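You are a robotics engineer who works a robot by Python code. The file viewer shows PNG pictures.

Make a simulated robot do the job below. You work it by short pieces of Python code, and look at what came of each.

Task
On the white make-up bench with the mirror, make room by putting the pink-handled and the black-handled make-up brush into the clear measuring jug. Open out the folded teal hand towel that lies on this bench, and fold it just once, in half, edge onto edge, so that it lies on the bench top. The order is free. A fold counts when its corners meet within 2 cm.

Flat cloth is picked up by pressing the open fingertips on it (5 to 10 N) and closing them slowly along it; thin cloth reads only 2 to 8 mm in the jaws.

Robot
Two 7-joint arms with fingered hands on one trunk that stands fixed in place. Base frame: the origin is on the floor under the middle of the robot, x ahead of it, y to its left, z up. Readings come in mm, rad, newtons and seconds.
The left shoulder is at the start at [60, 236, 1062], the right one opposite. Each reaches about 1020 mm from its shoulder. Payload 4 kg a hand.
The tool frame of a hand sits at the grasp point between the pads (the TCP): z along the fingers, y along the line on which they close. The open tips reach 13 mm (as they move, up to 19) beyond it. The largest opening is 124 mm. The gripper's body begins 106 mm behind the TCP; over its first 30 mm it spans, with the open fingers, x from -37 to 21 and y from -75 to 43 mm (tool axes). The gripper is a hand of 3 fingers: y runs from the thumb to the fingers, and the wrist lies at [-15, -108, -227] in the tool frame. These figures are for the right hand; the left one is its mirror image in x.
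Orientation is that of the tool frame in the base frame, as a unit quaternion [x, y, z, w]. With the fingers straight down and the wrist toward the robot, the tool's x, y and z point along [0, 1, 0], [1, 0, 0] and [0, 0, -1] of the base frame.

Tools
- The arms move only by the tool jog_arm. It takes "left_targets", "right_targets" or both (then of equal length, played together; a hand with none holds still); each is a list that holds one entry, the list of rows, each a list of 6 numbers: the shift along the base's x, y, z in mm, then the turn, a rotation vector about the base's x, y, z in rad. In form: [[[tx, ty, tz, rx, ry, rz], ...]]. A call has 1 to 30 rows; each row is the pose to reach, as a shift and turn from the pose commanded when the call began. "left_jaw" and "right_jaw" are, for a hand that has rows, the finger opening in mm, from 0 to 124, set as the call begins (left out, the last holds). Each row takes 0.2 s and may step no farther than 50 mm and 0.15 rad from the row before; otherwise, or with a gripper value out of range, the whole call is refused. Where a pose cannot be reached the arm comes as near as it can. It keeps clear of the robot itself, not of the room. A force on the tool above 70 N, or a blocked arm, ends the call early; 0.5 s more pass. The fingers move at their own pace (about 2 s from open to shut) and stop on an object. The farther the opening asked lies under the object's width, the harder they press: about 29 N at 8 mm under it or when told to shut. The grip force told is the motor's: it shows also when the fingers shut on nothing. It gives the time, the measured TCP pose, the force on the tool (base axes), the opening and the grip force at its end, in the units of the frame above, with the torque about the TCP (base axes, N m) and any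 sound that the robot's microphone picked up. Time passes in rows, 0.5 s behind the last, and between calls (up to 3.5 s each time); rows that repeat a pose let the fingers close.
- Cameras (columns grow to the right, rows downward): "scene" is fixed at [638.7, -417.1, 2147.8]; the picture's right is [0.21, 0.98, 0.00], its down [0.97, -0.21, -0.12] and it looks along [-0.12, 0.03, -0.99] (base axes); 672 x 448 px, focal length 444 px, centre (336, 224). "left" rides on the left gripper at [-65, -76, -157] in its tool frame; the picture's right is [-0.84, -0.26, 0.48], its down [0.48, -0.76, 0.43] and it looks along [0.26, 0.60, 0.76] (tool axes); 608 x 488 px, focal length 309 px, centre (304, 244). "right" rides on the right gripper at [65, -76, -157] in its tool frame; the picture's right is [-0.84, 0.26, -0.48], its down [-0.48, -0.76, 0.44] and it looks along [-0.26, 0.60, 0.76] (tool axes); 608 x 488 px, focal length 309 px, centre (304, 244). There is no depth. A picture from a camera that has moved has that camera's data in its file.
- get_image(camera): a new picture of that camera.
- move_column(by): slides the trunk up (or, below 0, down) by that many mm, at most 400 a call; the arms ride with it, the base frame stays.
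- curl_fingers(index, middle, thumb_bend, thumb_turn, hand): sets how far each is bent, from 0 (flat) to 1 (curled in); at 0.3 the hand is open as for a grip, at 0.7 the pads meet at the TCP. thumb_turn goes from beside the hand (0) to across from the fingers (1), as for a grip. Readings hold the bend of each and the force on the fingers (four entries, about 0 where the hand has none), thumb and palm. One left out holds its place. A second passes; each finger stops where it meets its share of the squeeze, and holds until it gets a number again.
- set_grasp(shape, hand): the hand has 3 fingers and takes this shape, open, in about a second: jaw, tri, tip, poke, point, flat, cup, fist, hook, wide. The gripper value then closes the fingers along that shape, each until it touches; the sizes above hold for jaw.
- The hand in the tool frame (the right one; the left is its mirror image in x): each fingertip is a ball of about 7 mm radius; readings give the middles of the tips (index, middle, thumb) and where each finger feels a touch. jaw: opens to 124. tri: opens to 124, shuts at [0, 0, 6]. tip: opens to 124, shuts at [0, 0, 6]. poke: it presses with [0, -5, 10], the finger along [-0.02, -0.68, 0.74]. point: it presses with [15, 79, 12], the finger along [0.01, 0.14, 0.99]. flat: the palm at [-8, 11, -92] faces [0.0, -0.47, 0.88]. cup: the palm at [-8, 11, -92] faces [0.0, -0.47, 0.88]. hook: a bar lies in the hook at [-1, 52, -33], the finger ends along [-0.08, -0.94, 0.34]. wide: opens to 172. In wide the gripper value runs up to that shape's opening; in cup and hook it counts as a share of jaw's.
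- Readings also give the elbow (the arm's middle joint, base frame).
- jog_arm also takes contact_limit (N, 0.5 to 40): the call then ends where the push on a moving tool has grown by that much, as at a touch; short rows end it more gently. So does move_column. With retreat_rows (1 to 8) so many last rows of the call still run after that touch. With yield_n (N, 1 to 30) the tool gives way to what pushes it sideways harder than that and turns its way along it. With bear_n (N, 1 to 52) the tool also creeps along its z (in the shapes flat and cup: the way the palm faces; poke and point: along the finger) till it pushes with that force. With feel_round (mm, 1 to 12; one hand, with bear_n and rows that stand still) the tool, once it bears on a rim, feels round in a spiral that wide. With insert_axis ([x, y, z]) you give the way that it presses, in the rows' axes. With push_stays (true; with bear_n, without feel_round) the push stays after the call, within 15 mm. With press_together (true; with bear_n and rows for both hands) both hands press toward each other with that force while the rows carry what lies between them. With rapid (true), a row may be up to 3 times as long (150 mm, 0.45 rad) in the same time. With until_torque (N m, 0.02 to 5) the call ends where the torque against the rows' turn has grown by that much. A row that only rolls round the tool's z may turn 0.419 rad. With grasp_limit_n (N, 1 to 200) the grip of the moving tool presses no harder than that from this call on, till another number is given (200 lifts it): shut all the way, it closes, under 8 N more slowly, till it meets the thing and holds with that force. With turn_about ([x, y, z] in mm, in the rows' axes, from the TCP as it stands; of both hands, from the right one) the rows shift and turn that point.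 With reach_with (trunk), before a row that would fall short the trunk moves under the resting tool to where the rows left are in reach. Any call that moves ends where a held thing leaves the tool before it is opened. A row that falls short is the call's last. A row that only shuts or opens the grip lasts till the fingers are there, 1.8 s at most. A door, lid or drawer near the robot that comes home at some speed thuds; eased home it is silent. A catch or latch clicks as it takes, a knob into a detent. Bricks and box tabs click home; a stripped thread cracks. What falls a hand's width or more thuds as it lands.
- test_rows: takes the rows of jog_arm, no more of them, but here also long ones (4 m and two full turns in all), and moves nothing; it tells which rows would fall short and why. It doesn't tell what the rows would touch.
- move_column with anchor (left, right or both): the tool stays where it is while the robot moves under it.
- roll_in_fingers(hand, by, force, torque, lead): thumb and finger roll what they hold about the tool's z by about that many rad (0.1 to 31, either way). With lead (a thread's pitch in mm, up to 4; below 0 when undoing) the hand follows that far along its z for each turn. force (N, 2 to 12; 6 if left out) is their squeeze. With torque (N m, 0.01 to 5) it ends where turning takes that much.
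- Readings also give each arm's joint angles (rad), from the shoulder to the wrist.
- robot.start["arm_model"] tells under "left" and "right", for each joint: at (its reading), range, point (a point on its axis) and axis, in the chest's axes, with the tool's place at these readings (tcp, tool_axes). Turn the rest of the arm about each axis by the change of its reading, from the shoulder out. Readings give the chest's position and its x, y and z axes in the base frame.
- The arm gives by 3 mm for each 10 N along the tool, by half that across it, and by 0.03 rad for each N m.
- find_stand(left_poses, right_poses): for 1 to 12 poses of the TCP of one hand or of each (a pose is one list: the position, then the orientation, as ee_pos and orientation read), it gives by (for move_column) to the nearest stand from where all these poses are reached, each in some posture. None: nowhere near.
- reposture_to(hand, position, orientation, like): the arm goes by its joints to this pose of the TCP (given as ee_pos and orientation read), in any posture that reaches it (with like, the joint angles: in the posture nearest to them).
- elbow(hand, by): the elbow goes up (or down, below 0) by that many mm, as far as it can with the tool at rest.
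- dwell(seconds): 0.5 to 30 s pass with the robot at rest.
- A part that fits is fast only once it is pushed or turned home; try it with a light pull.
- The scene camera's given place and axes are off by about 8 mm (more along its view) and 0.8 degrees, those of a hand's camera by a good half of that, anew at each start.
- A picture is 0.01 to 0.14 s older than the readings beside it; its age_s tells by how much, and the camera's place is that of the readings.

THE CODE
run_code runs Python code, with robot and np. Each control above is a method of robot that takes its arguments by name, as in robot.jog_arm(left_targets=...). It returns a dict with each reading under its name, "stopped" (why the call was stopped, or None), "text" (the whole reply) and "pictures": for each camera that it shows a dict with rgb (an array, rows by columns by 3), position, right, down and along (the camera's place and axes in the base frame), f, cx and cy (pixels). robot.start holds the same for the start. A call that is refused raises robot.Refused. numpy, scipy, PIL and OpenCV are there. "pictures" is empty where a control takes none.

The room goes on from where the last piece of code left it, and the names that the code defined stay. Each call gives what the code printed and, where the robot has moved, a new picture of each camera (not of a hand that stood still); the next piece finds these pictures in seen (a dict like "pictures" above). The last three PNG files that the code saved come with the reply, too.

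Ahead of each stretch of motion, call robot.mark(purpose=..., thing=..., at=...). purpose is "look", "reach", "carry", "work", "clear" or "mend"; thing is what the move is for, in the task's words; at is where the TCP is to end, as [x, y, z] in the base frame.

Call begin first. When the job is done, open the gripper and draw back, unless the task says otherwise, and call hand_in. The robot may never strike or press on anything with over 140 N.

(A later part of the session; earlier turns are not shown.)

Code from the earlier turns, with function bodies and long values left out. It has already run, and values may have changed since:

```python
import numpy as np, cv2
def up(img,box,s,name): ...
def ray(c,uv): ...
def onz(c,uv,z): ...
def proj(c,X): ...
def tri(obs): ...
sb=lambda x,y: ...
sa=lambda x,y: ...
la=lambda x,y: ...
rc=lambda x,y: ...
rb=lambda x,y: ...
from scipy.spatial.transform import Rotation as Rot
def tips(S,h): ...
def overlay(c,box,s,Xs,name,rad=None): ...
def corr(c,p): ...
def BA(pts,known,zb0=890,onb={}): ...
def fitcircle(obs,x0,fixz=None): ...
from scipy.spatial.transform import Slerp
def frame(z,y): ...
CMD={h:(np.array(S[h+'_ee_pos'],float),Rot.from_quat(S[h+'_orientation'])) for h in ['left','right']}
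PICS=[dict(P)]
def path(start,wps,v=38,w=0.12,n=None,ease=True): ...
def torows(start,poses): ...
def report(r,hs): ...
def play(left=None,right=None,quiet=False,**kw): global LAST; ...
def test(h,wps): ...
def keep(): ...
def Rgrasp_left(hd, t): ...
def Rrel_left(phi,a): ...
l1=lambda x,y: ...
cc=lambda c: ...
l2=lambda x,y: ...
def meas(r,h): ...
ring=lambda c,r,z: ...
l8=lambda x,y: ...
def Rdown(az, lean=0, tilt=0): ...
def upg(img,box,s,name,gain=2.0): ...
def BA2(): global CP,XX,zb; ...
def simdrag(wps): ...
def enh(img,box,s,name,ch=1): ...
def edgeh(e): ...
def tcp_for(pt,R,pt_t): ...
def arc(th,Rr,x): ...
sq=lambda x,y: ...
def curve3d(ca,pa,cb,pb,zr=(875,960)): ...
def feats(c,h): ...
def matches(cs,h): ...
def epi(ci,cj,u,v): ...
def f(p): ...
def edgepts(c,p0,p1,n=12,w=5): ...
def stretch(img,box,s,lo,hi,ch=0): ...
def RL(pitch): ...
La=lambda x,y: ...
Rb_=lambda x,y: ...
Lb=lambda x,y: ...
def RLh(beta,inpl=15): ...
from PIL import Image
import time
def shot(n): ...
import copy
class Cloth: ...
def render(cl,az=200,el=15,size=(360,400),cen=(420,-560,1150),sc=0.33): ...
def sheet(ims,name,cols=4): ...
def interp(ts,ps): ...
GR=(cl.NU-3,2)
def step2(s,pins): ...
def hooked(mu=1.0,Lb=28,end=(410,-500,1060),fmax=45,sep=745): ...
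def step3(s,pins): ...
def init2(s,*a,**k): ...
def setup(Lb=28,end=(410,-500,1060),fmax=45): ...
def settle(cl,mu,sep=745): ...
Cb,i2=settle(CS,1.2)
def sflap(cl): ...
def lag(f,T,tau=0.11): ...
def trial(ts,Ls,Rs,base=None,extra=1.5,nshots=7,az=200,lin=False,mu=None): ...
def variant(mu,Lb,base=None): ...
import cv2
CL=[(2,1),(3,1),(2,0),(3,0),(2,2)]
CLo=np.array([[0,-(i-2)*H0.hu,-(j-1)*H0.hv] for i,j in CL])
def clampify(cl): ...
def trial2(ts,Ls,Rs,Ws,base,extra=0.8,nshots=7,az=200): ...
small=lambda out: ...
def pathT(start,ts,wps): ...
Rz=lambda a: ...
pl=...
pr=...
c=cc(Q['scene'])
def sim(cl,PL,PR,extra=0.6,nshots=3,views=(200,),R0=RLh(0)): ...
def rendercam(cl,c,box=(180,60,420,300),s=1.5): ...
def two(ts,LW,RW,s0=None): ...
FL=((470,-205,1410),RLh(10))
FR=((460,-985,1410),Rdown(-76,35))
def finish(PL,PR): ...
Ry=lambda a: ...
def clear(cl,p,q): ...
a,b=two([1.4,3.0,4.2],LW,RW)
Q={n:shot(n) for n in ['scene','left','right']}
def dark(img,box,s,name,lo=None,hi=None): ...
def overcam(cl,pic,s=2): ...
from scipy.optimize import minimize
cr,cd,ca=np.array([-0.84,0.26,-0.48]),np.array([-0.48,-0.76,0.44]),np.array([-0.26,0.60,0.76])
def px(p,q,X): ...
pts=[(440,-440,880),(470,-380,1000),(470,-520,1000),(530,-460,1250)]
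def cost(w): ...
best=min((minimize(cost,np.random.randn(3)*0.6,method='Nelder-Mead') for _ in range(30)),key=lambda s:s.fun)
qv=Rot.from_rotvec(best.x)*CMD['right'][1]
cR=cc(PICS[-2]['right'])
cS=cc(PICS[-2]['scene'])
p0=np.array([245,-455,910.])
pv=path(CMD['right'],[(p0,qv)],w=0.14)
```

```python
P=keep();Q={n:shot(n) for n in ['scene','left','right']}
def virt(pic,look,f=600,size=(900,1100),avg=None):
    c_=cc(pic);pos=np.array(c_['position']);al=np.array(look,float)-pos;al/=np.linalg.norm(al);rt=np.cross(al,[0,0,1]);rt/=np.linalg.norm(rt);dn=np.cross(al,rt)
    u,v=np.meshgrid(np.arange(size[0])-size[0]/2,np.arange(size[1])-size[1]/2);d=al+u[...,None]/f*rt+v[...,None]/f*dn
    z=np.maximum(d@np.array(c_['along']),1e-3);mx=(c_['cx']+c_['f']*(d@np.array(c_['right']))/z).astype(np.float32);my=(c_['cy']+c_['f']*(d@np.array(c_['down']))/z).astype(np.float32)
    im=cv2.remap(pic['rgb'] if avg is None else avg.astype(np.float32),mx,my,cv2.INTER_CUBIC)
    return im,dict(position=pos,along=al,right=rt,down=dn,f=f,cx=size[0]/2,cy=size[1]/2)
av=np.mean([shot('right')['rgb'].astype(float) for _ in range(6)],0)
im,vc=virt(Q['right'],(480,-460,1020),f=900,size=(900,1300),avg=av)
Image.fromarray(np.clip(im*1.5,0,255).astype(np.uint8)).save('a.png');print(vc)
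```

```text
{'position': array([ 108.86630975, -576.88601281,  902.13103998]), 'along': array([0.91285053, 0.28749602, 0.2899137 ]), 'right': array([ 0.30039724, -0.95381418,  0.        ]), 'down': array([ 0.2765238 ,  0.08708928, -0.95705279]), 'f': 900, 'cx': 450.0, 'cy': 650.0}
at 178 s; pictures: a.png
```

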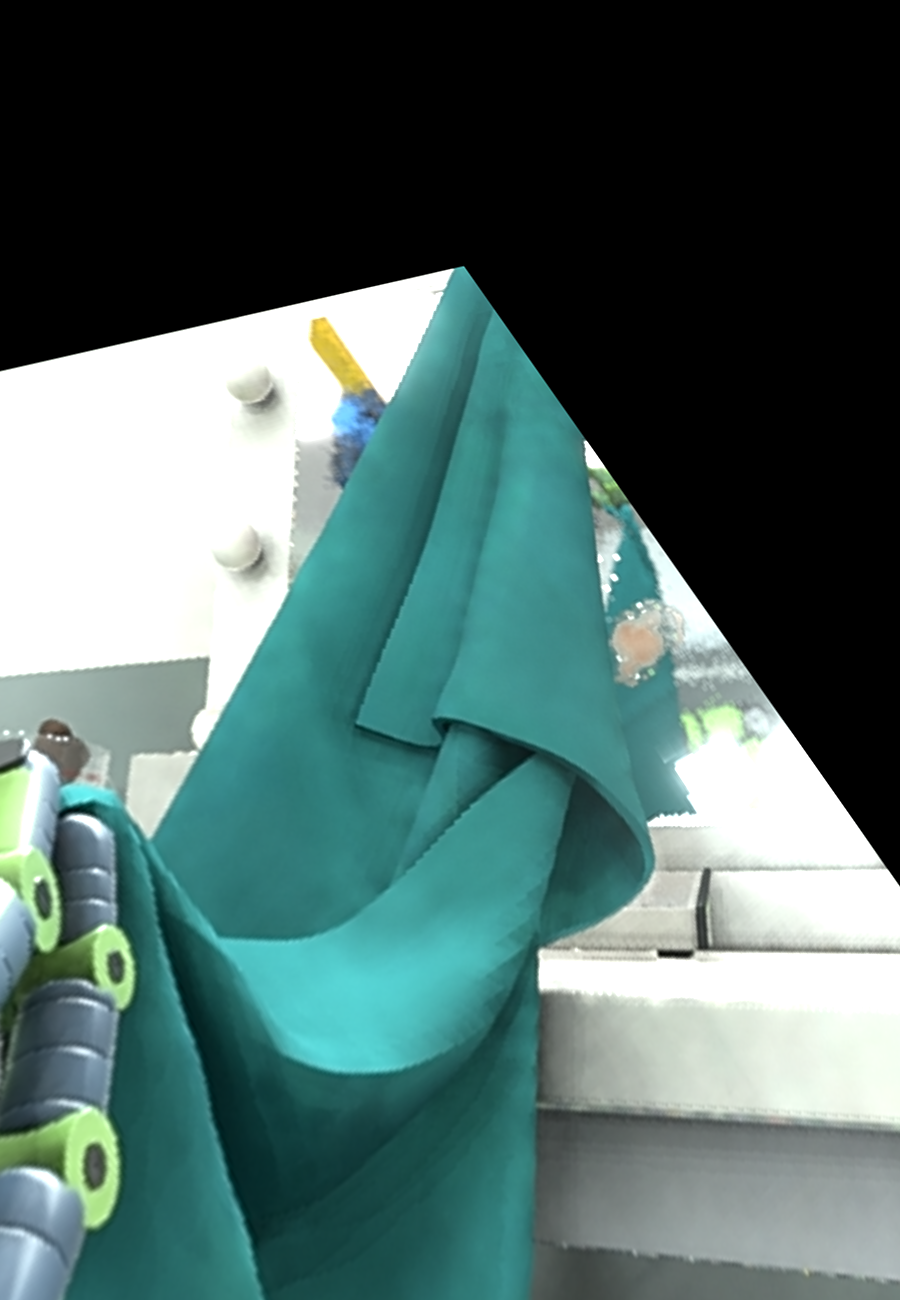

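```python
def rendercam2(cl,c,W=900,H=1300,s=0.31):
    X=cl.x.transpose(1,2,0);r_=X-np.array(c['position']);z=np.maximum(r_@np.array(c['along']),20)
    uv=np.stack([c['cx']+c['f']*(r_@np.array(c['right']))/z,c['cy']+c['f']*(r_@np.array(c['down']))/z],-1)*s
    q=lambda A:np.stack([A[:-1,:-1],A[1:,:-1],A[1:,1:],A[:-1,1:]],2);Qd=q(X);uq=(q(uv)*8).astype(np.int32);dep=q(z).mean(2)
    n=np.cross(Qd[:,:,2]-Qd[:,:,0],Qd[:,:,3]-Qd[:,:,1]);n/=np.linalg.norm(n,axis=2,keepdims=True);f=q(r_).mean(2);f/=np.linalg.norm(f,axis=2,keepdims=True);nf=(n*f).sum(2)
    im=np.full((400,360,3),245,np.uint8)
    for k in np.argsort(-dep.ravel()):
        i,j=divmod(k,cl.NV-1);col=np.array([40,190,190]) if nf[i,j]>0 else np.array([230,170,70])
        if j==0: col=np.array([255,0,0])
        if i==0 and j>0: col=np.array([0,0,255])
        if j==cl.NV-2: col=np.array([0,140,0])
        cv2.fillConvexPoly(im,uq[i,j],tuple(int(v) for v in col*(0.45+0.55*abs(nf[i,j]))),shift=3)
    return im
M1=(pl,pr);M2=(a+[a[-1]]*3,b+[(p0,qv)]*3)
out=[];S2={}
for nm,base in [('big10',clampify(variant(1.5,10,Cb))),('big14',clampify(variant(2.5,14,Cb)))]:
    cl,ii=sim(base,*M1,extra=0.6,nshots=1,views=(170,));out+=ii+[rendercam(cl,c)]
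    cl,ii=sim(cl,*M2,extra=0.6,nshots=1,views=(170,));out+=ii+[rendercam2(cl,vc)];S2[nm]=cl;print(nm,np.round(cl.x[:,0,-1]))
sheet(out,'a.png')
```

```text
clamp turn [ 0.44 -1.99 -0.56]
clamp turn [ 0.45 -1.99 -0.56]
big10 [ 500. -395. 1028.]
big14 [ 561. -370. 1062.]
at 178 s; pictures: a.png
```

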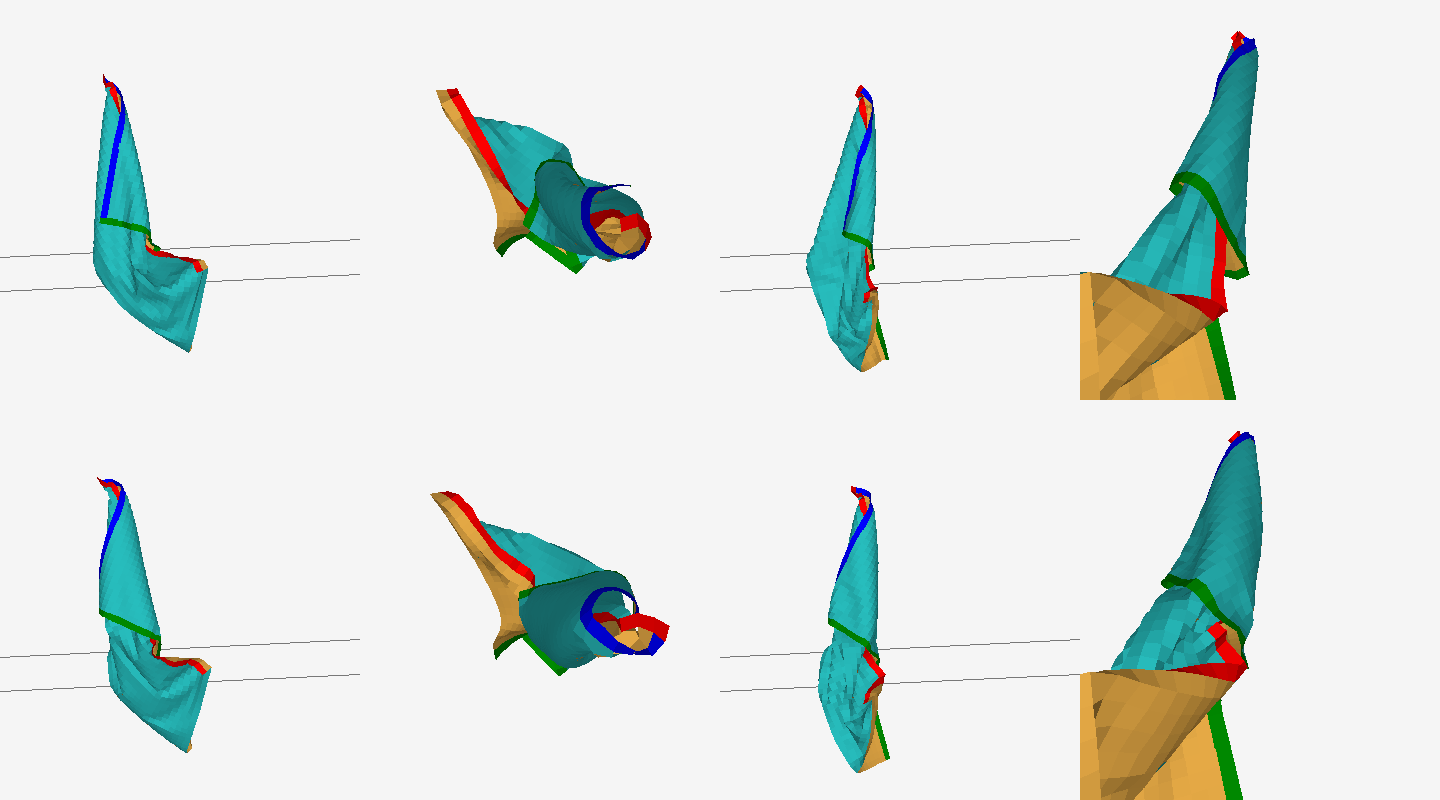

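```python
Lc,Rc_=CMD['left'],CMD['right']
def shk(d,n=4,rowsper=1,both=False,Lc=Lc,Rc_=Rc_):
    d=np.array(d,float);s=[]
    for k in range(n): s+=([d,0*d] if rowsper==1 else [d/2,d,d/2,0*d])
    s+=[0*d]*2
    return [(Lc[0]+q,Lc[1]) for q in s],[(Rc_[0]+(q if both else 0*q),Rc_[1]) for q in s]
def evalc(nm,AB,base,fin=True,n1=4):
    a_,b_=AB;cl,ii=sim(base,a_,b_,extra=0.2,nshots=n1,views=(170,));o=ii+[rendercam2(cl,vc)]
    if fin:
        A,B_=finish(a_,b_);cl,ii=sim(cl,A[len(a_):],B_[len(a_):],extra=1,nshots=3,views=(200,));o+=ii;print(nm,sflap(cl),np.round(cl.x[:,0,-1]))
    return o
out=[];t0=time.time()
out+=evalc('x1',shk((-145,0,0),6),S2['big10'])
out+=evalc('y1',shk((0,145,0),6),S2['big10'])
out+=evalc('y2',shk((0,280,0),3,2),S2['big10'])
sheet(small(out),'a.png',8);print(time.time()-t0)
```

```text
x1 140.8 [ 407. -629. 1248.]
y1 140.8 [ 392. -625. 1252.]
y2 123.20000000000002 [ 396. -623. 1252.]
91.30848360061646
at 178 s; pictures: a.png
```

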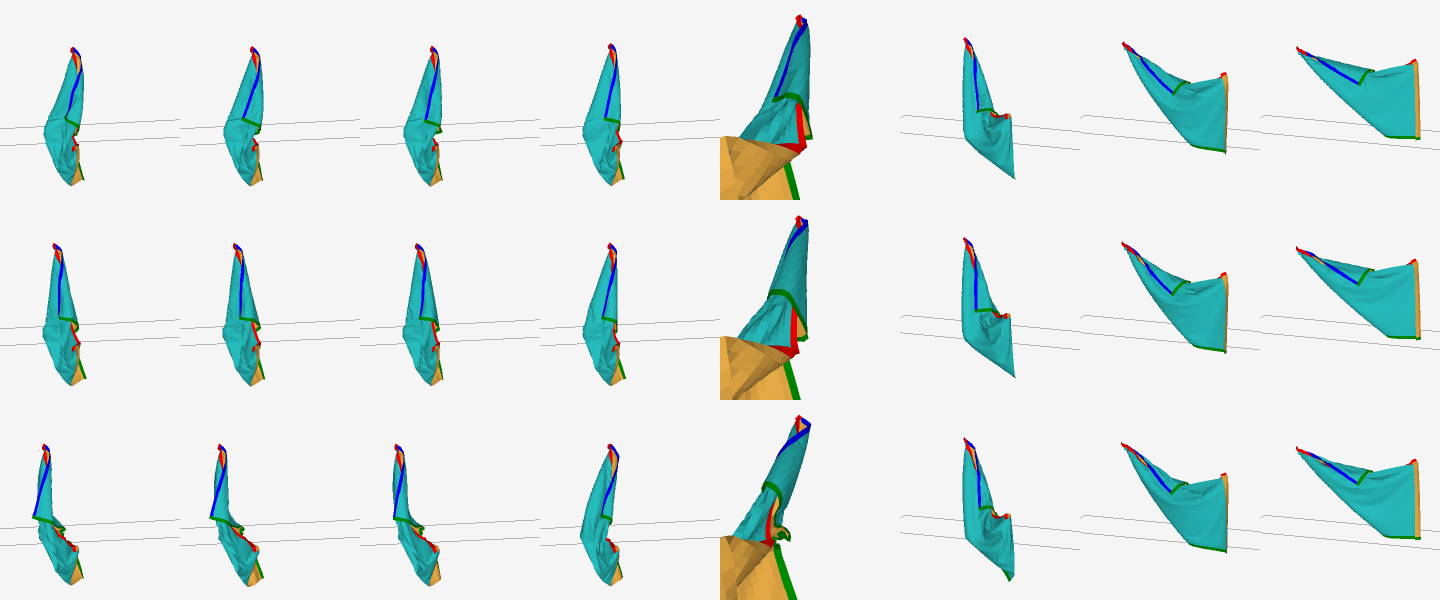

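```python
t0=time.time()
A,B_=finish([Lc],[Rc_]);SP,ii=sim(S2['big10'],A,B_,extra=1,nshots=1);print(sflap(SP))
s0=(A[-1],B_[-1]);out=[]
for nm,Lm,Rm in [('60',(380,-380,880),(380,-800,1550)),('80',(380,-520,830),(380,-680,1580)),('80far',(330,-520,830),(480,-680,1560))]:
    a_,b_=two([2.6,3.2,5.8],[(Lm,RLh(60)),(Lm,RLh(60)),FL],[(Rm,FR[1]),(Rm,FR[1]),FR],s0)
    cl,ii=sim(SP,a_,b_,extra=0.8,nshots=8,views=(150,));out+=ii;print(nm,sflap(cl),np.round(cl.x[:,0,-1]))
sheet(small(out),'a.png',8);print(time.time()-t0)
```

```text
176.0
60 123.20000000000002 [ 386. -600. 1239.]
80 70.4 [ 405. -513. 1303.]
80far 880.0000000000001 [ 530. -179.  929.]
90.4228105545044
at 178 s; pictures: a.png
```

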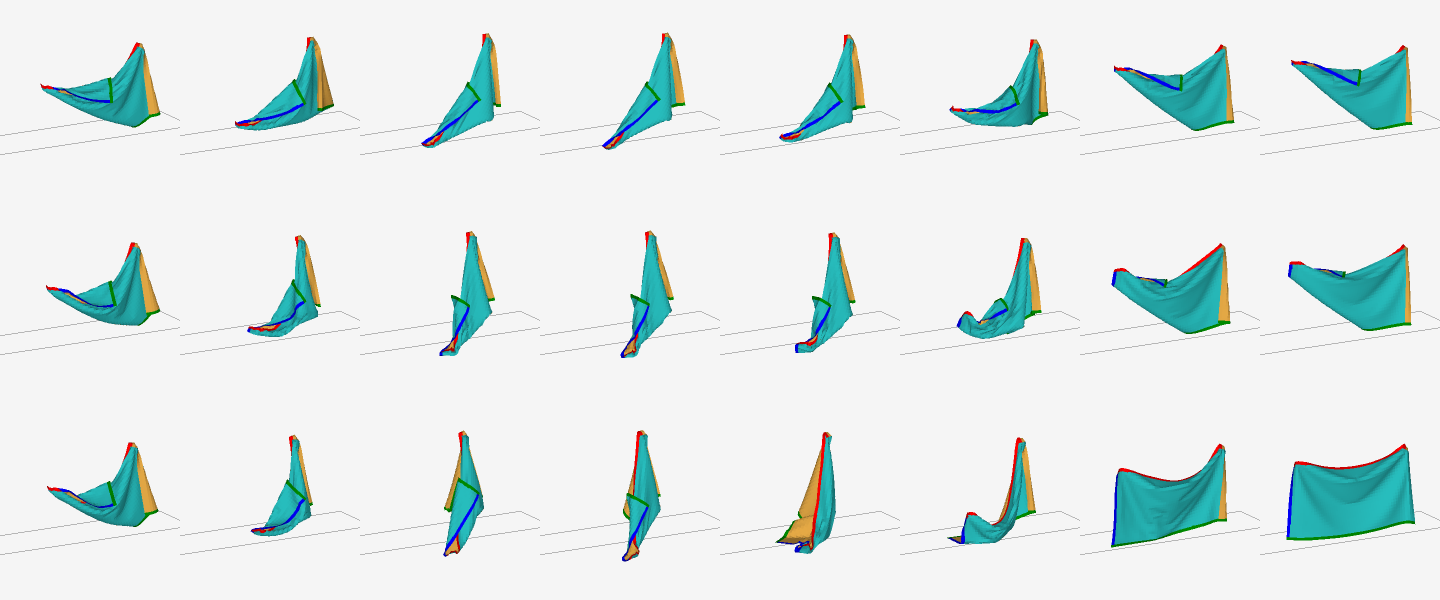

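```python
SPH=np.array([[0,12,-25,20],[0,-15,-25,18],[0,20,-55,26],[0,-25,-55,24],[0,0,-95,42],[-5,-35,-140,42],[-10,-70,-185,42],[-15,-108,-227,52],[65,-76,-157,22]],float)
def simh(cl,PL,PR,q0R,extra=0.6,nshots=3,views=(200,),R0=RLh(0)):
    cl=copy.deepcopy(cl);ts_=0.2*np.arange(len(PL)+1);T=ts_[-1]+extra
    q0=cl.x[:,2,1].copy();pp=np.array([cl.x[:,i,j] for i,j in CL])-q0;Rc,_=Rot.align_vectors(pp[1:],CLo[1:])
    fl=lag(interp(ts_,[q0]+[p for p,_ in PL]),T);fr=lag(interp(ts_,[cl.x[:,-3,2].copy()]+[p for p,_ in PR]),T)
    fw=lag(interp(ts_,[Rc.as_rotvec()]+[(q*R0.inv()).as_rotvec() for _,q in PL]),T)
    tt=np.arange(0,T+0.01,0.0005);Mx=Rot.from_rotvec([fw(t) for t in tt]).as_matrix();ims=[];t0=0
    MR=Slerp(ts_,Rot.concatenate([q0R]+[q for _,q in PR]))(np.clip(tt-0.22,0,ts_[-1])).as_matrix()
    far=(np.hypot((np.arange(cl.NU)[:,None]-(cl.NU-3))*cl.hu,(np.arange(cl.NV)[None]-2)*cl.hv)>55).ravel();st={'n':0,'idx':None}
    def pf(t):
        t+=t0;k=min(len(tt)-1,int(t/0.0005));q=fl(t)+CLo@Mx[k].T;pr_=fr(t);C=pr_+SPH[:,:3]@MR[k].T;X=cl.x.reshape(3,-1);Vv=cl.v.reshape(3,-1)
        if st['n']%20==0:
            dd=np.linalg.norm(X.T[:,None]-C[None],axis=2)-SPH[:,3];st['idx']=np.nonzero((dd<15)&far[:,None])
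        st['n']+=1;i,j=st['idx']
        if len(i):
            d=X[:,i].T-C[j];n=np.linalg.norm(d,axis=1);pen=np.maximum(0,SPH[j,3]+3-n);f=d/n[:,None]*(pen*1e5*cl.dt)[:,None]
            np.add.at(Vv.T,i,f)
        return {**dict(zip(CL,q)),GR:pr_}
    for k in range(nshots):
        cl.run(T/nshots,pf);t0+=T/nshots;ims+=[render(cl,a) for a in views]
    return cl,ims
def evalh(nm,AB,base,n1=4):
    a_,b_=AB;cl,ii=simh(base,a_,b_,CMD['right'][1],extra=0.2,nshots=n1,views=(170,));o=ii+[rendercam2(cl,vc)]
    A,B_=finish(a_,b_);cl,ii=simh(cl,A[len(a_):],B_[len(a_):],b_[-1][1],extra=1,nshots=3,views=(200,));o+=ii;print(nm,sflap(cl),np.round(cl.x[:,0,-1]));return o
qA=RLh(45,45)
T1=two([1.2,2.6,3.6,4.6],[((420,-490,1480),qA),((330,-570,1480),qA),((500,-520,1450),qA),((600,-440,1430),RLh(45,42))],[((340,-440,820),qv),((385,-290,785),qv),((300,-290,800),qv),((230,-460,900),qv)])
print([int(np.linalg.norm(p[0]-q[0])) for p,q in zip(*T1)])
print(robot.test_rows(left_targets=[torows(CMD['left'],T1[0])],right_targets=[torows(CMD['right'],T1[1])])['text'])
t0=time.time();out=evalh('T1',T1,S2['big10'],n1=8);sheet(out,'a.png',4);print(time.time()-t0)
```

```text
[627, 626, 631, 641, 653, 663, 670, 679, 694, 712, 731, 746, 751, 743, 730, 721, 718, 714, 699, 679, 660, 649, 646]
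every row is in reach
left fingertips at the last pose, as now bent (base frame): [[602.0, -449.0, 1436.0], [610.0, -437.0, 1426.0], [597.0, -443.0, 1418.0]]
right fingertips at the last pose, as now bent (base frame): [[237.0, -465.0, 905.0], [232.0, -449.0, 902.0], [229.0, -456.0, 915.0]]
T1 70.4 [ 427. -655. 1305.]
36.118393421173096
at 178 s; pictures: scene, a.png
```

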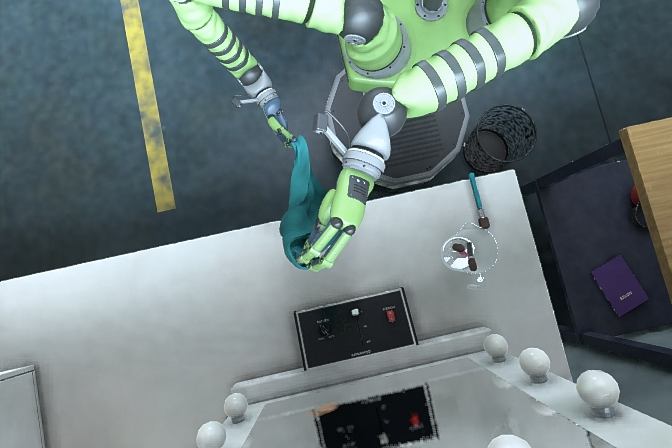

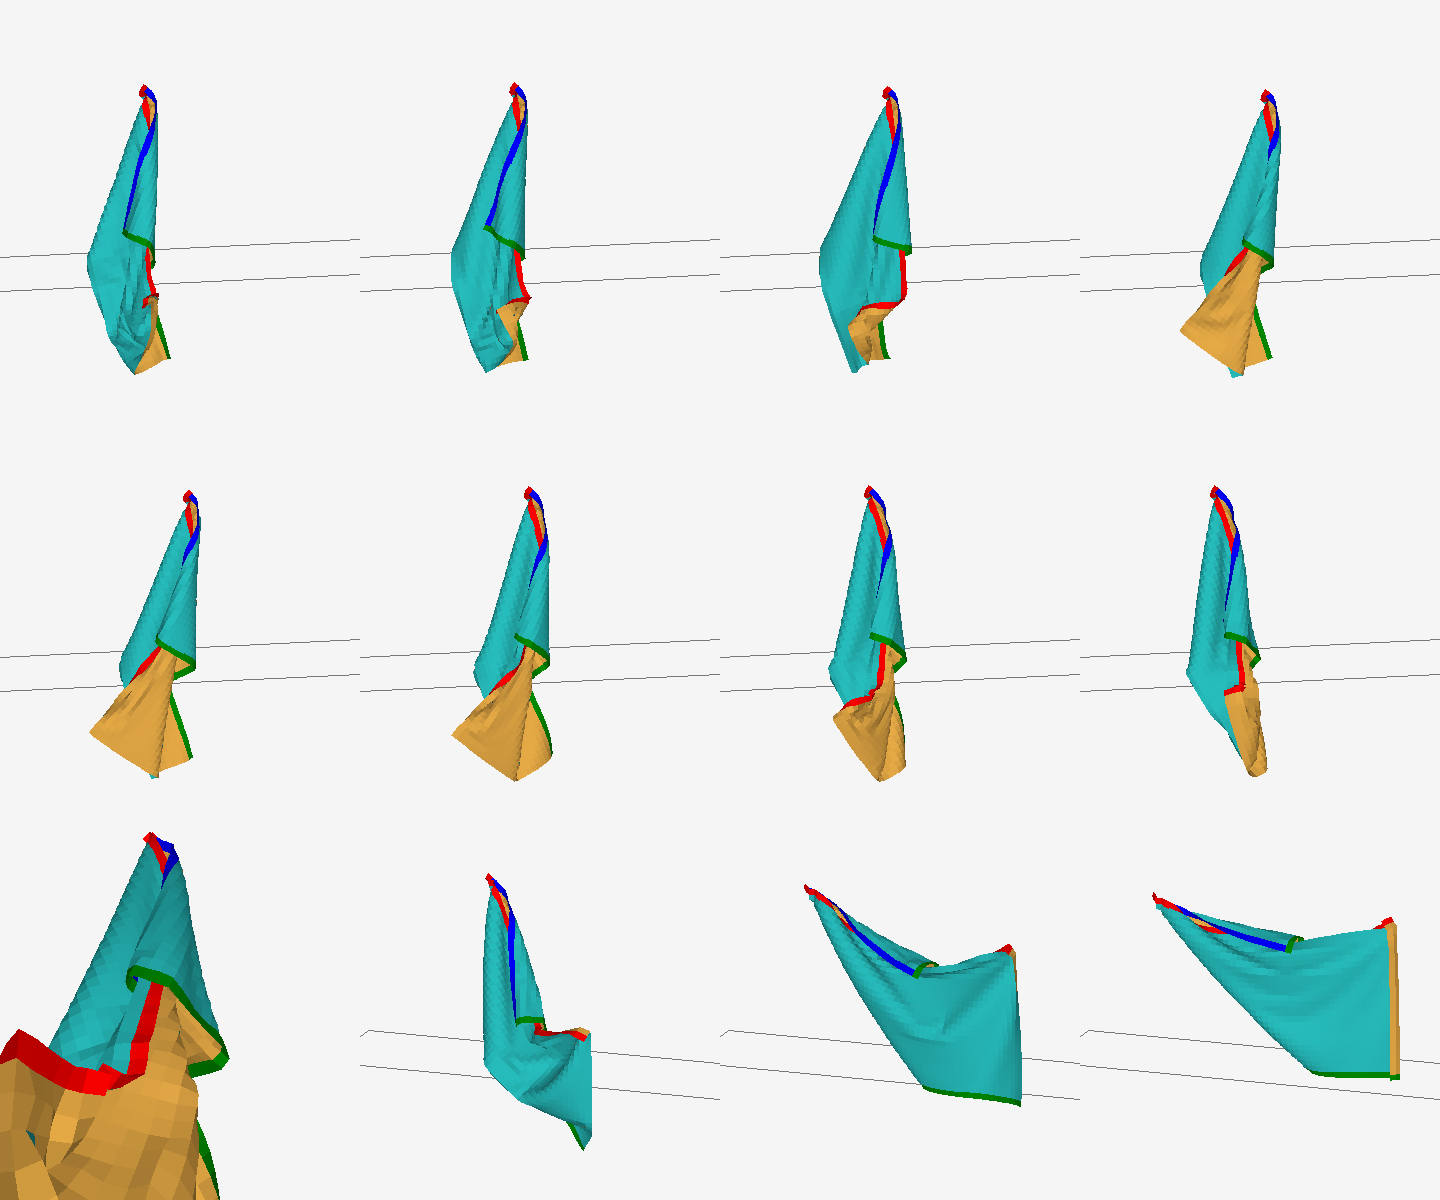

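```python
t0=time.time();out=[]
Te=two([1.6,2.6,3.8,5.0,5.8],[((330,-450,1490),qA),((210,-520,1490),qA),((330,-620,1470),qA),((560,-520,1440),qA),((600,-440,1430),RLh(45,42))],[((350,-420,760),qv),((395,-340,750),qv),((375,-260,770),qv),((270,-280,800),qv),((200,-460,880),qv)])
print([int(np.linalg.norm(p[0]-q[0])) for p,q in zip(*Te)])
out+=evalh('Te',Te,S2['big10'],n1=12);sheet(small(out),'a.png',8);print(time.time()-t0)
qB=Rdown(-110,-75)
Tb=two([2.0,3.2,4.2,5.4],[((300,-380,1490),qA),((380,-470,1490),qA),((520,-500,1460),qA),((620,-450,1430),RLh(45,42))],[((380,-700,850),qB),((380,-470,720),qv),((270,-380,740),qv),((130,-480,850),qv)])
print([int(np.linalg.norm(p[0]-q[0])) for p,q in zip(*Tb)])
out+=evalh('Tb',Tb,S2['big10'],n1=12);sheet(small(out),'a.png',8);print(time.time()-t0)
```

```text
[630, 636, 649, 666, 684, 702, 717, 728, 734, 743, 756, 771, 783, 789, 792, 795, 795, 793, 784, 771, 758, 750, 746, 743, 733, 714, 694, 683, 680]
Te 880.0000000000001 [ 529. -225.  928.]
30.446932554244995
[618, 602, 597, 607, 625, 647, 669, 688, 705, 717, 725, 729, 737, 750, 764, 769, 767, 764, 765, 769, 772, 772, 768, 764, 760, 759, 759]
Tb 880.0000000000001 [ 530. -245.  930.]
66.49815249443054
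at 178 s; pictures: a.png
```

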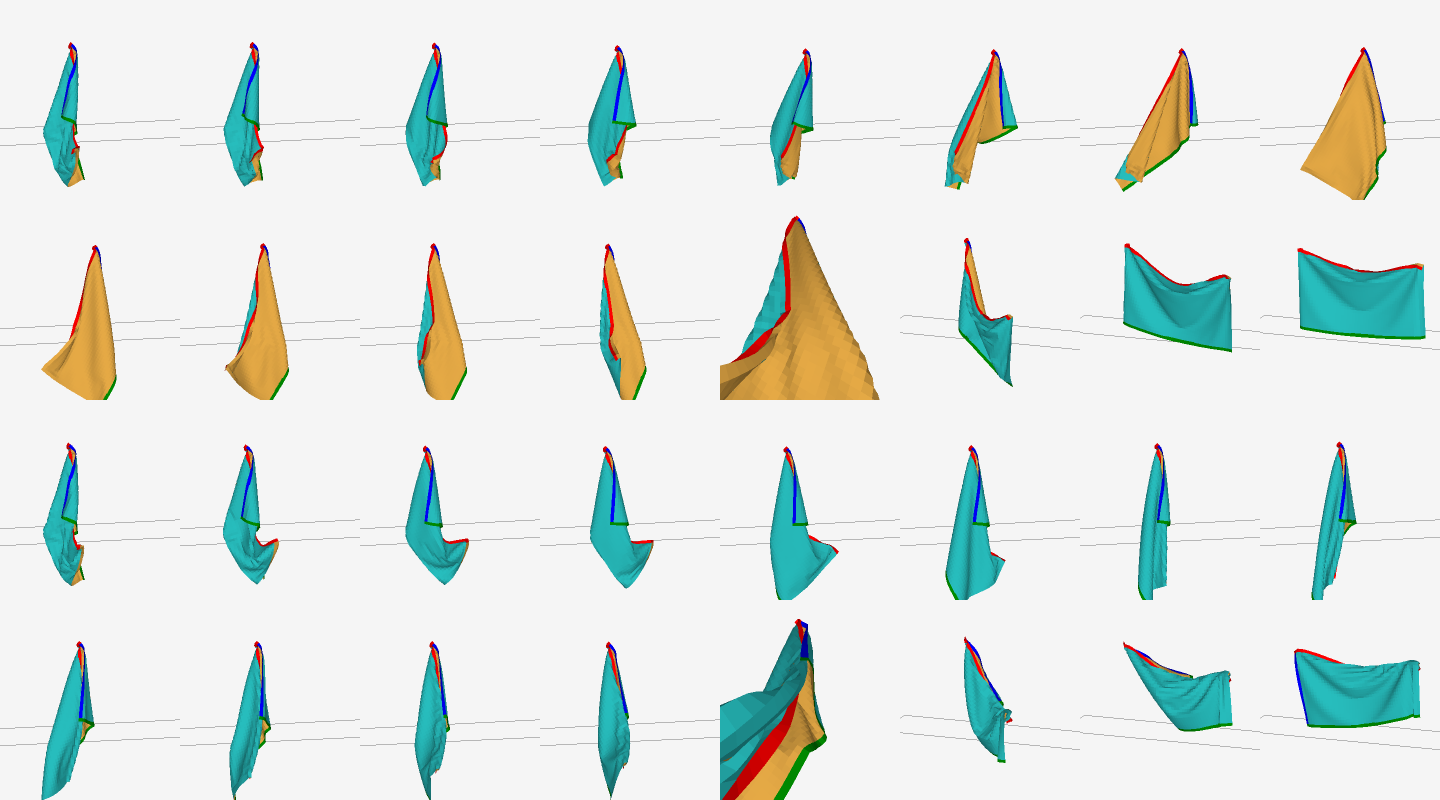

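```python
t0=time.time();out=[]
LWe=[((340,-450,1485),qA),((225,-520,1485),qA),((330,-615,1465),qA),((560,-520,1440),qA),((600,-440,1430),RLh(45,42))]
RWe=[((345,-420,760),qv),((390,-335,750),qv),((372,-262,775),qv),((270,-285,800),qv),((215,-460,885),qv)]
Te=two([1.6,2.6,3.8,5.0,5.8],LWe,RWe)
print([int(np.linalg.norm(p[0]-q[0])) for p,q in zip(*Te)])
print(robot.test_rows(left_targets=[torows(CMD['left'],Te[0])],right_targets=[torows(CMD['right'],Te[1])])['text'])
for nm in ['big10','big14']:
    out+=evalh(nm,Te,S2[nm],n1=12)
sheet(small(out),'a.png',8);print(time.time()-t0)
```

```text
[631, 636, 649, 665, 683, 699, 713, 723, 728, 736, 749, 763, 775, 780, 783, 785, 784, 781, 772, 760, 750, 744, 743, 741, 731, 710, 686, 672, 667]
every row is in reach
left fingertips at the last pose, as now bent (base frame): [[602.0, -449.0, 1436.0], [610.0, -437.0, 1426.0], [597.0, -443.0, 1418.0]]
right fingertips at the last pose, as now bent (base frame): [[222.0, -465.0, 890.0], [217.0, -449.0, 887.0], [214.0, -456.0, 900.0]]
big10 880.0000000000001 [ 530. -229.  929.]
big14 158.4 [ 383. -615. 1257.]
68.78405523300171
at 178 s; pictures: scene, a.png
```

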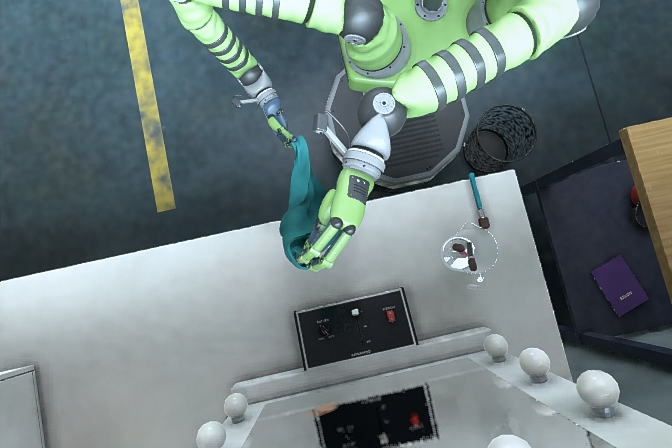

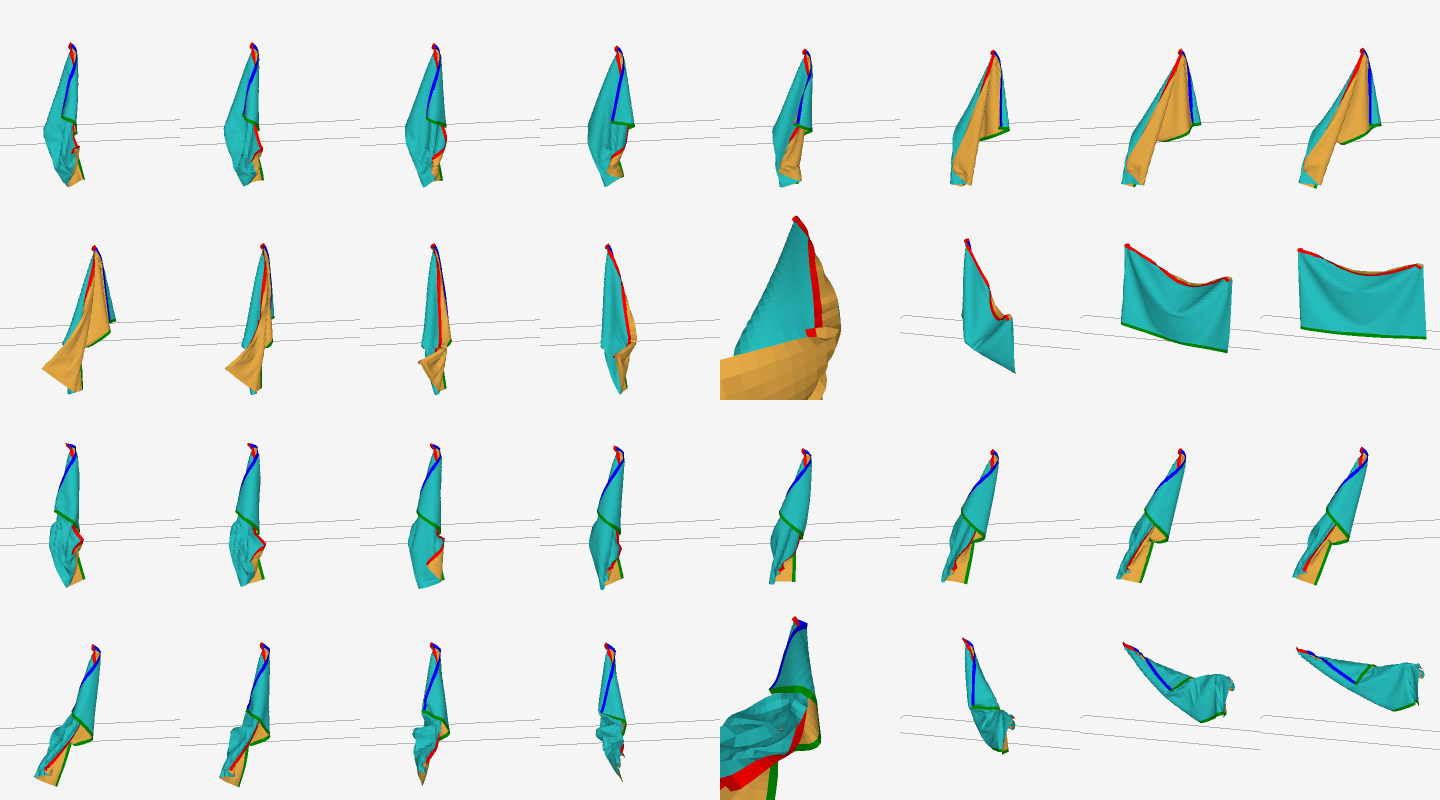

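```python
LWe=[((340,-450,1482),qA),((222,-520,1480),qA),((315,-612,1462),qA)]
RWe=[((345,-420,765),qv),((390,-335,757),qv),((375,-265,778),qv)]
a3,b3=two([1.7,2.8,4.0],LWe,RWe)
print([int(np.linalg.norm(p[0]-q[0])) for p,q in zip(a3,b3)],np.linalg.norm(np.diff([p for p,_ in a3],axis=0),axis=1).max())
robot.mark(purpose='mend',thing='teal hand towel',at=b3[-1][0].tolist())
r=play(left=a3,right=b3)
```

```text
[630, 635, 646, 660, 676, 691, 704, 714, 719, 725, 735, 747, 759, 767, 771, 773, 772, 770, 769, 769] 38.795530051124196
stopped: None t 183.4
left pos [314.5, -611.4, 1463.1] F [0.4, 0.4, -2.6] w 0.3 gf 14.2 ff [0.1, 0.0, 0.0, 0.0, 0.0, 0.1]
   tips [[-8.8, 5.0, 4.6], [9.2, 2.9, 5.8], [1.8, -11.0, 8.1]] q [-1.309, 1.185, 0.548, 0.66, -2.0, 1.04, 1.929] elb [137.6, -74.8, 1399.6]
right pos [375.7, -264.4, 779.5] F [0.1, -0.1, 0.1] w 0.1 gf 15.8 ff [0.0, 0.0, 0.0, 0.0, 0.0, 0.0]
   tips [[7.7, 0.6, 4.8], [-8.7, 2.3, 4.8], [-2.8, -11.1, 7.2]] q [1.827, 1.578, 0.384, 2.183, 1.365, 0.745, -0.876] elb [-26.9, -586.8, 992.5]
at 183 s; pictures: scene, right, left
```

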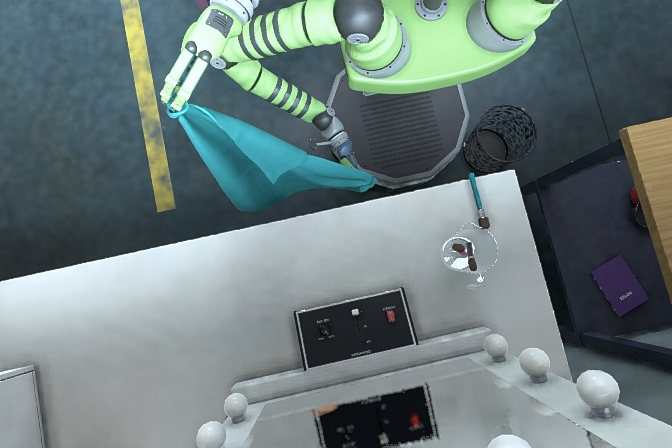

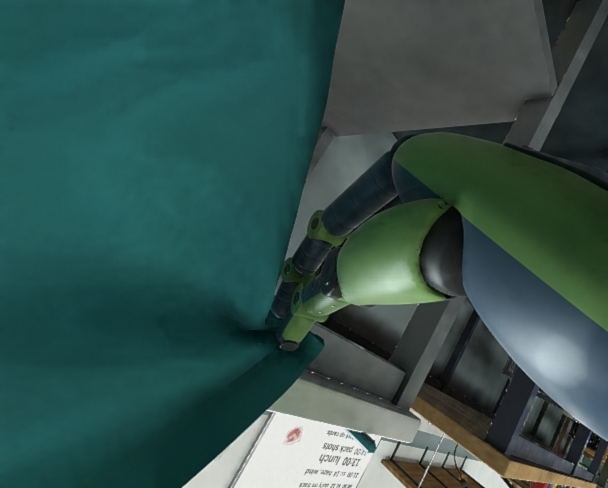

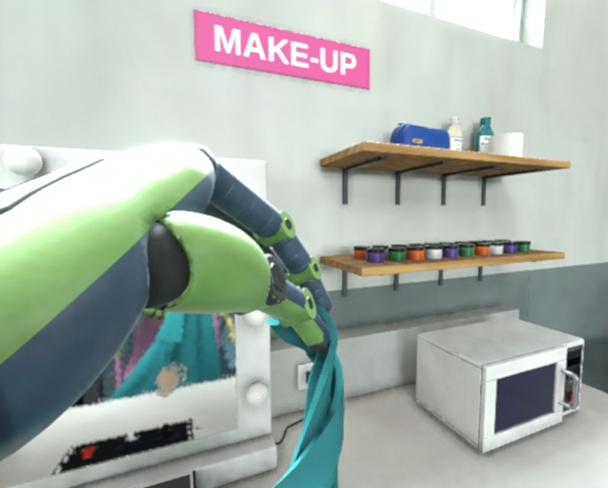

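```python
P=keep();Q={n:shot(n) for n in ['scene','left','right']}
avg=np.mean([shot('scene')['rgb'].astype(float) for _ in range(8)],0)
enh(avg,(160,90,390,225),6,'a.png')
enh(Q['left']['rgb'],(240,290,380,488),5,'b.png')
up(Q['left']['rgb'],(90,300,270,420),6,'c.png')
```

```text
at 187 s; pictures: a.png, b.png, c.png
```

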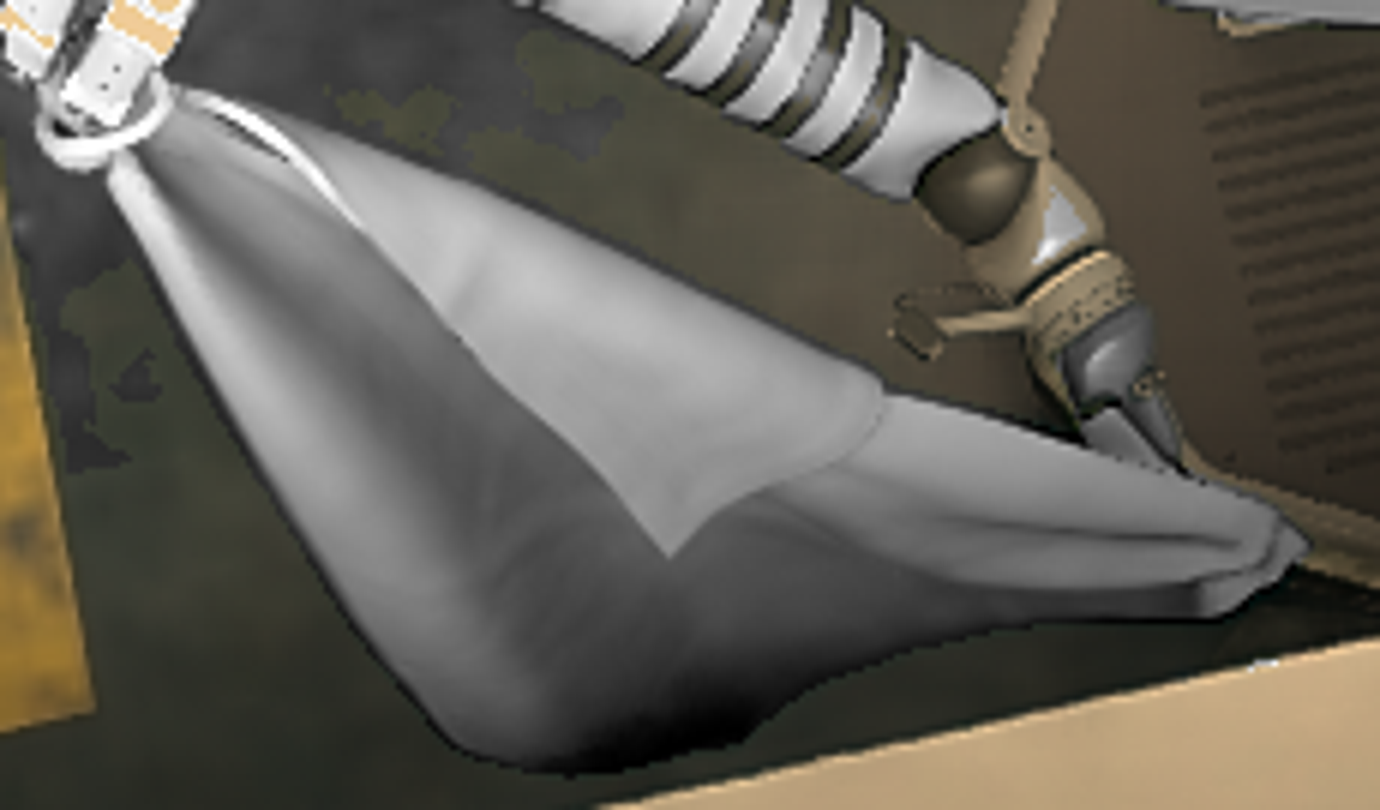

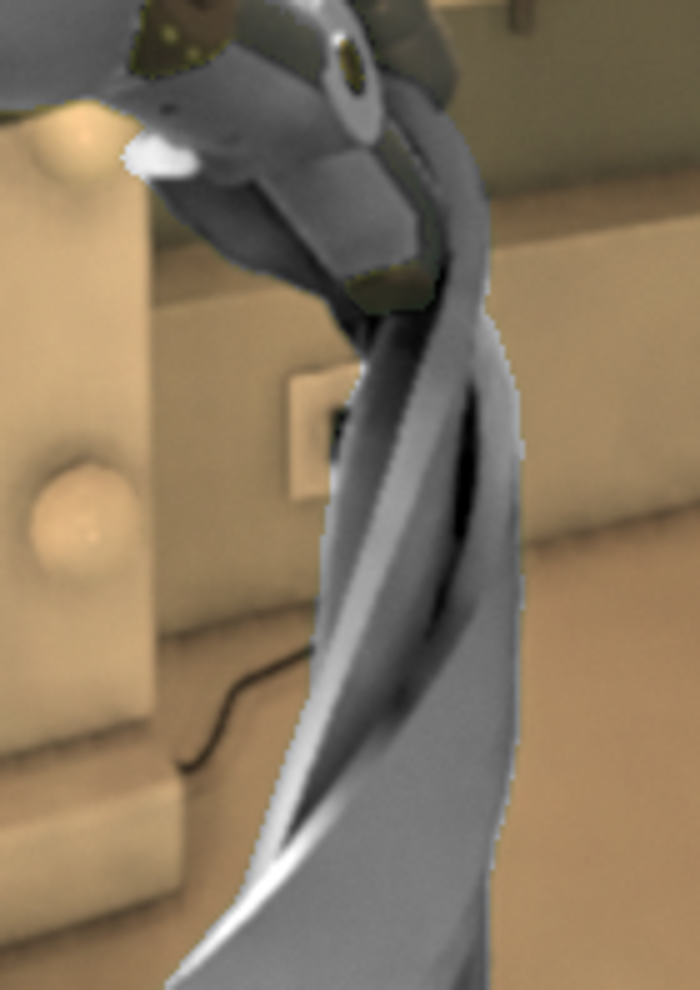

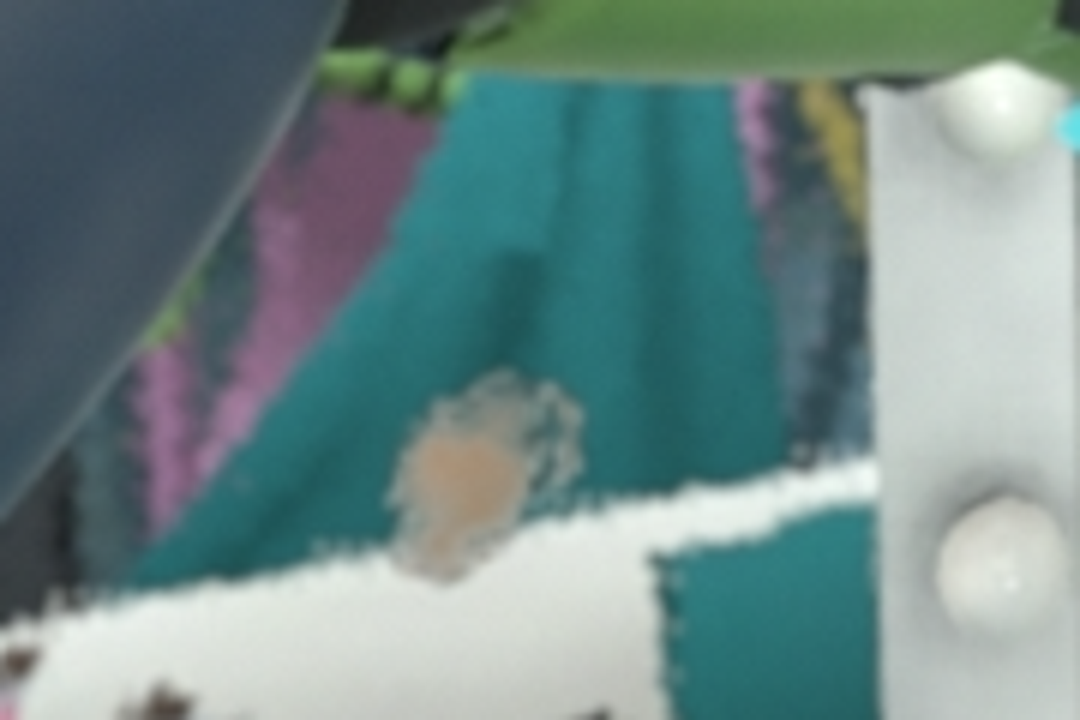

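```python
c=cc(Q['scene']);GLp=np.array(CMD['left'][0]);G=np.array(CMD['right'][0])
for nm,uv in [('L3',(271.7,182.5)),('rim top',(307,156))]:
    print(nm,[(np.round(onz(c,uv,z)).astype(int).tolist(),int(np.linalg.norm(onz(c,uv,z)-GLp)),int(np.linalg.norm(onz(c,uv,z)-G))) for z in (1000,1050,1100)])
def simg(cl,PL,PR,extra=0.6,nshots=3,views=((200,15),),R0=RLh(0),top=False,rel=None):
    cl=copy.deepcopy(cl);n=len(PL or PR);ts_=0.2*np.arange(n+1);T=ts_[-1]+extra;ims=[];t0=0
    tt=np.arange(0,T+0.01,0.0005)
    if PL:
        q0=cl.x[:,2,1].copy();pp=np.array([cl.x[:,i,j] for i,j in CL])-q0;Rc,_=Rot.align_vectors(pp[1:],CLo[1:])
        fl=lag(interp(ts_,[q0]+[p for p,_ in PL]),T);fw=lag(interp(ts_,[Rc.as_rotvec()]+[(q*R0.inv()).as_rotvec() for _,q in PL]),T);Mx=Rot.from_rotvec([fw(t) for t in tt]).as_matrix()
    if PR: fr=lag(interp(ts_,[cl.x[:,GR[0],GR[1]].copy()]+[p for p,_ in PR]),T)
    def pf(t):
        t+=t0;d={}
        if PL: d.update(zip(CL,fl(t)+CLo@Mx[min(len(tt)-1,int(t/0.0005))].T))
        if PR: d[GR]=fr(t)
        return d
    for k in range(nshots):
        cl.run(T/nshots,pf);t0+=T/nshots;ims+=[render(cl,a,e,cen=(550,-600,1050),sc=0.36) for a,e in views]
    return cl,ims
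s0=(FL,FR);s0=((np.array(FL[0],float),FL[1]),(np.array(FR[0],float),FR[1]))
HS=copy.deepcopy(SP);HS.Lb=14
a_,b_=two([1.2,2.8,3.8,4.6],[((600,-230,1370),RLh(20)),((480,-240,1150),RLh(45)),((520,-260,1060),RLh(55)),((520,-260,1040),RLh(55))],[((640,-960,1380),FR[1]),((500,-980,1080),FR[1]),((560,-980,940),FR[1]),((450,-970,900),FR[1])],s0)
cl,ii=simg(HS,a_,b_,nshots=4,views=((200,15),(180,89)))
cl2,i2=simg(cl,[a_[-1]]*3,None,nshots=1,views=((200,15),(180,89),(270,5),(150,30)))
sheet(ii+i2,'a.png');print(np.round(cl2.x[:,0,-1]),np.round(cl2.x[:,-1,0]),np.round(cl2.x[:,-1,-1]),cl2.x[0].max())
```

```text
L3 [([366, -529, 1000], 472, 345), ([379, -524, 1050], 426, 375), ([391, -519, 1100], 381, 410)]
rim top [([317, -425, 1000], 498, 279), ([331, -425, 1050], 452, 318), ([346, -424, 1100], 408, 360)]
[ 393. -613.  851.] [ 380. -964.  855.] [  564. -1017.   884.] 716.8464111530783
at 187 s; pictures: a.png
```

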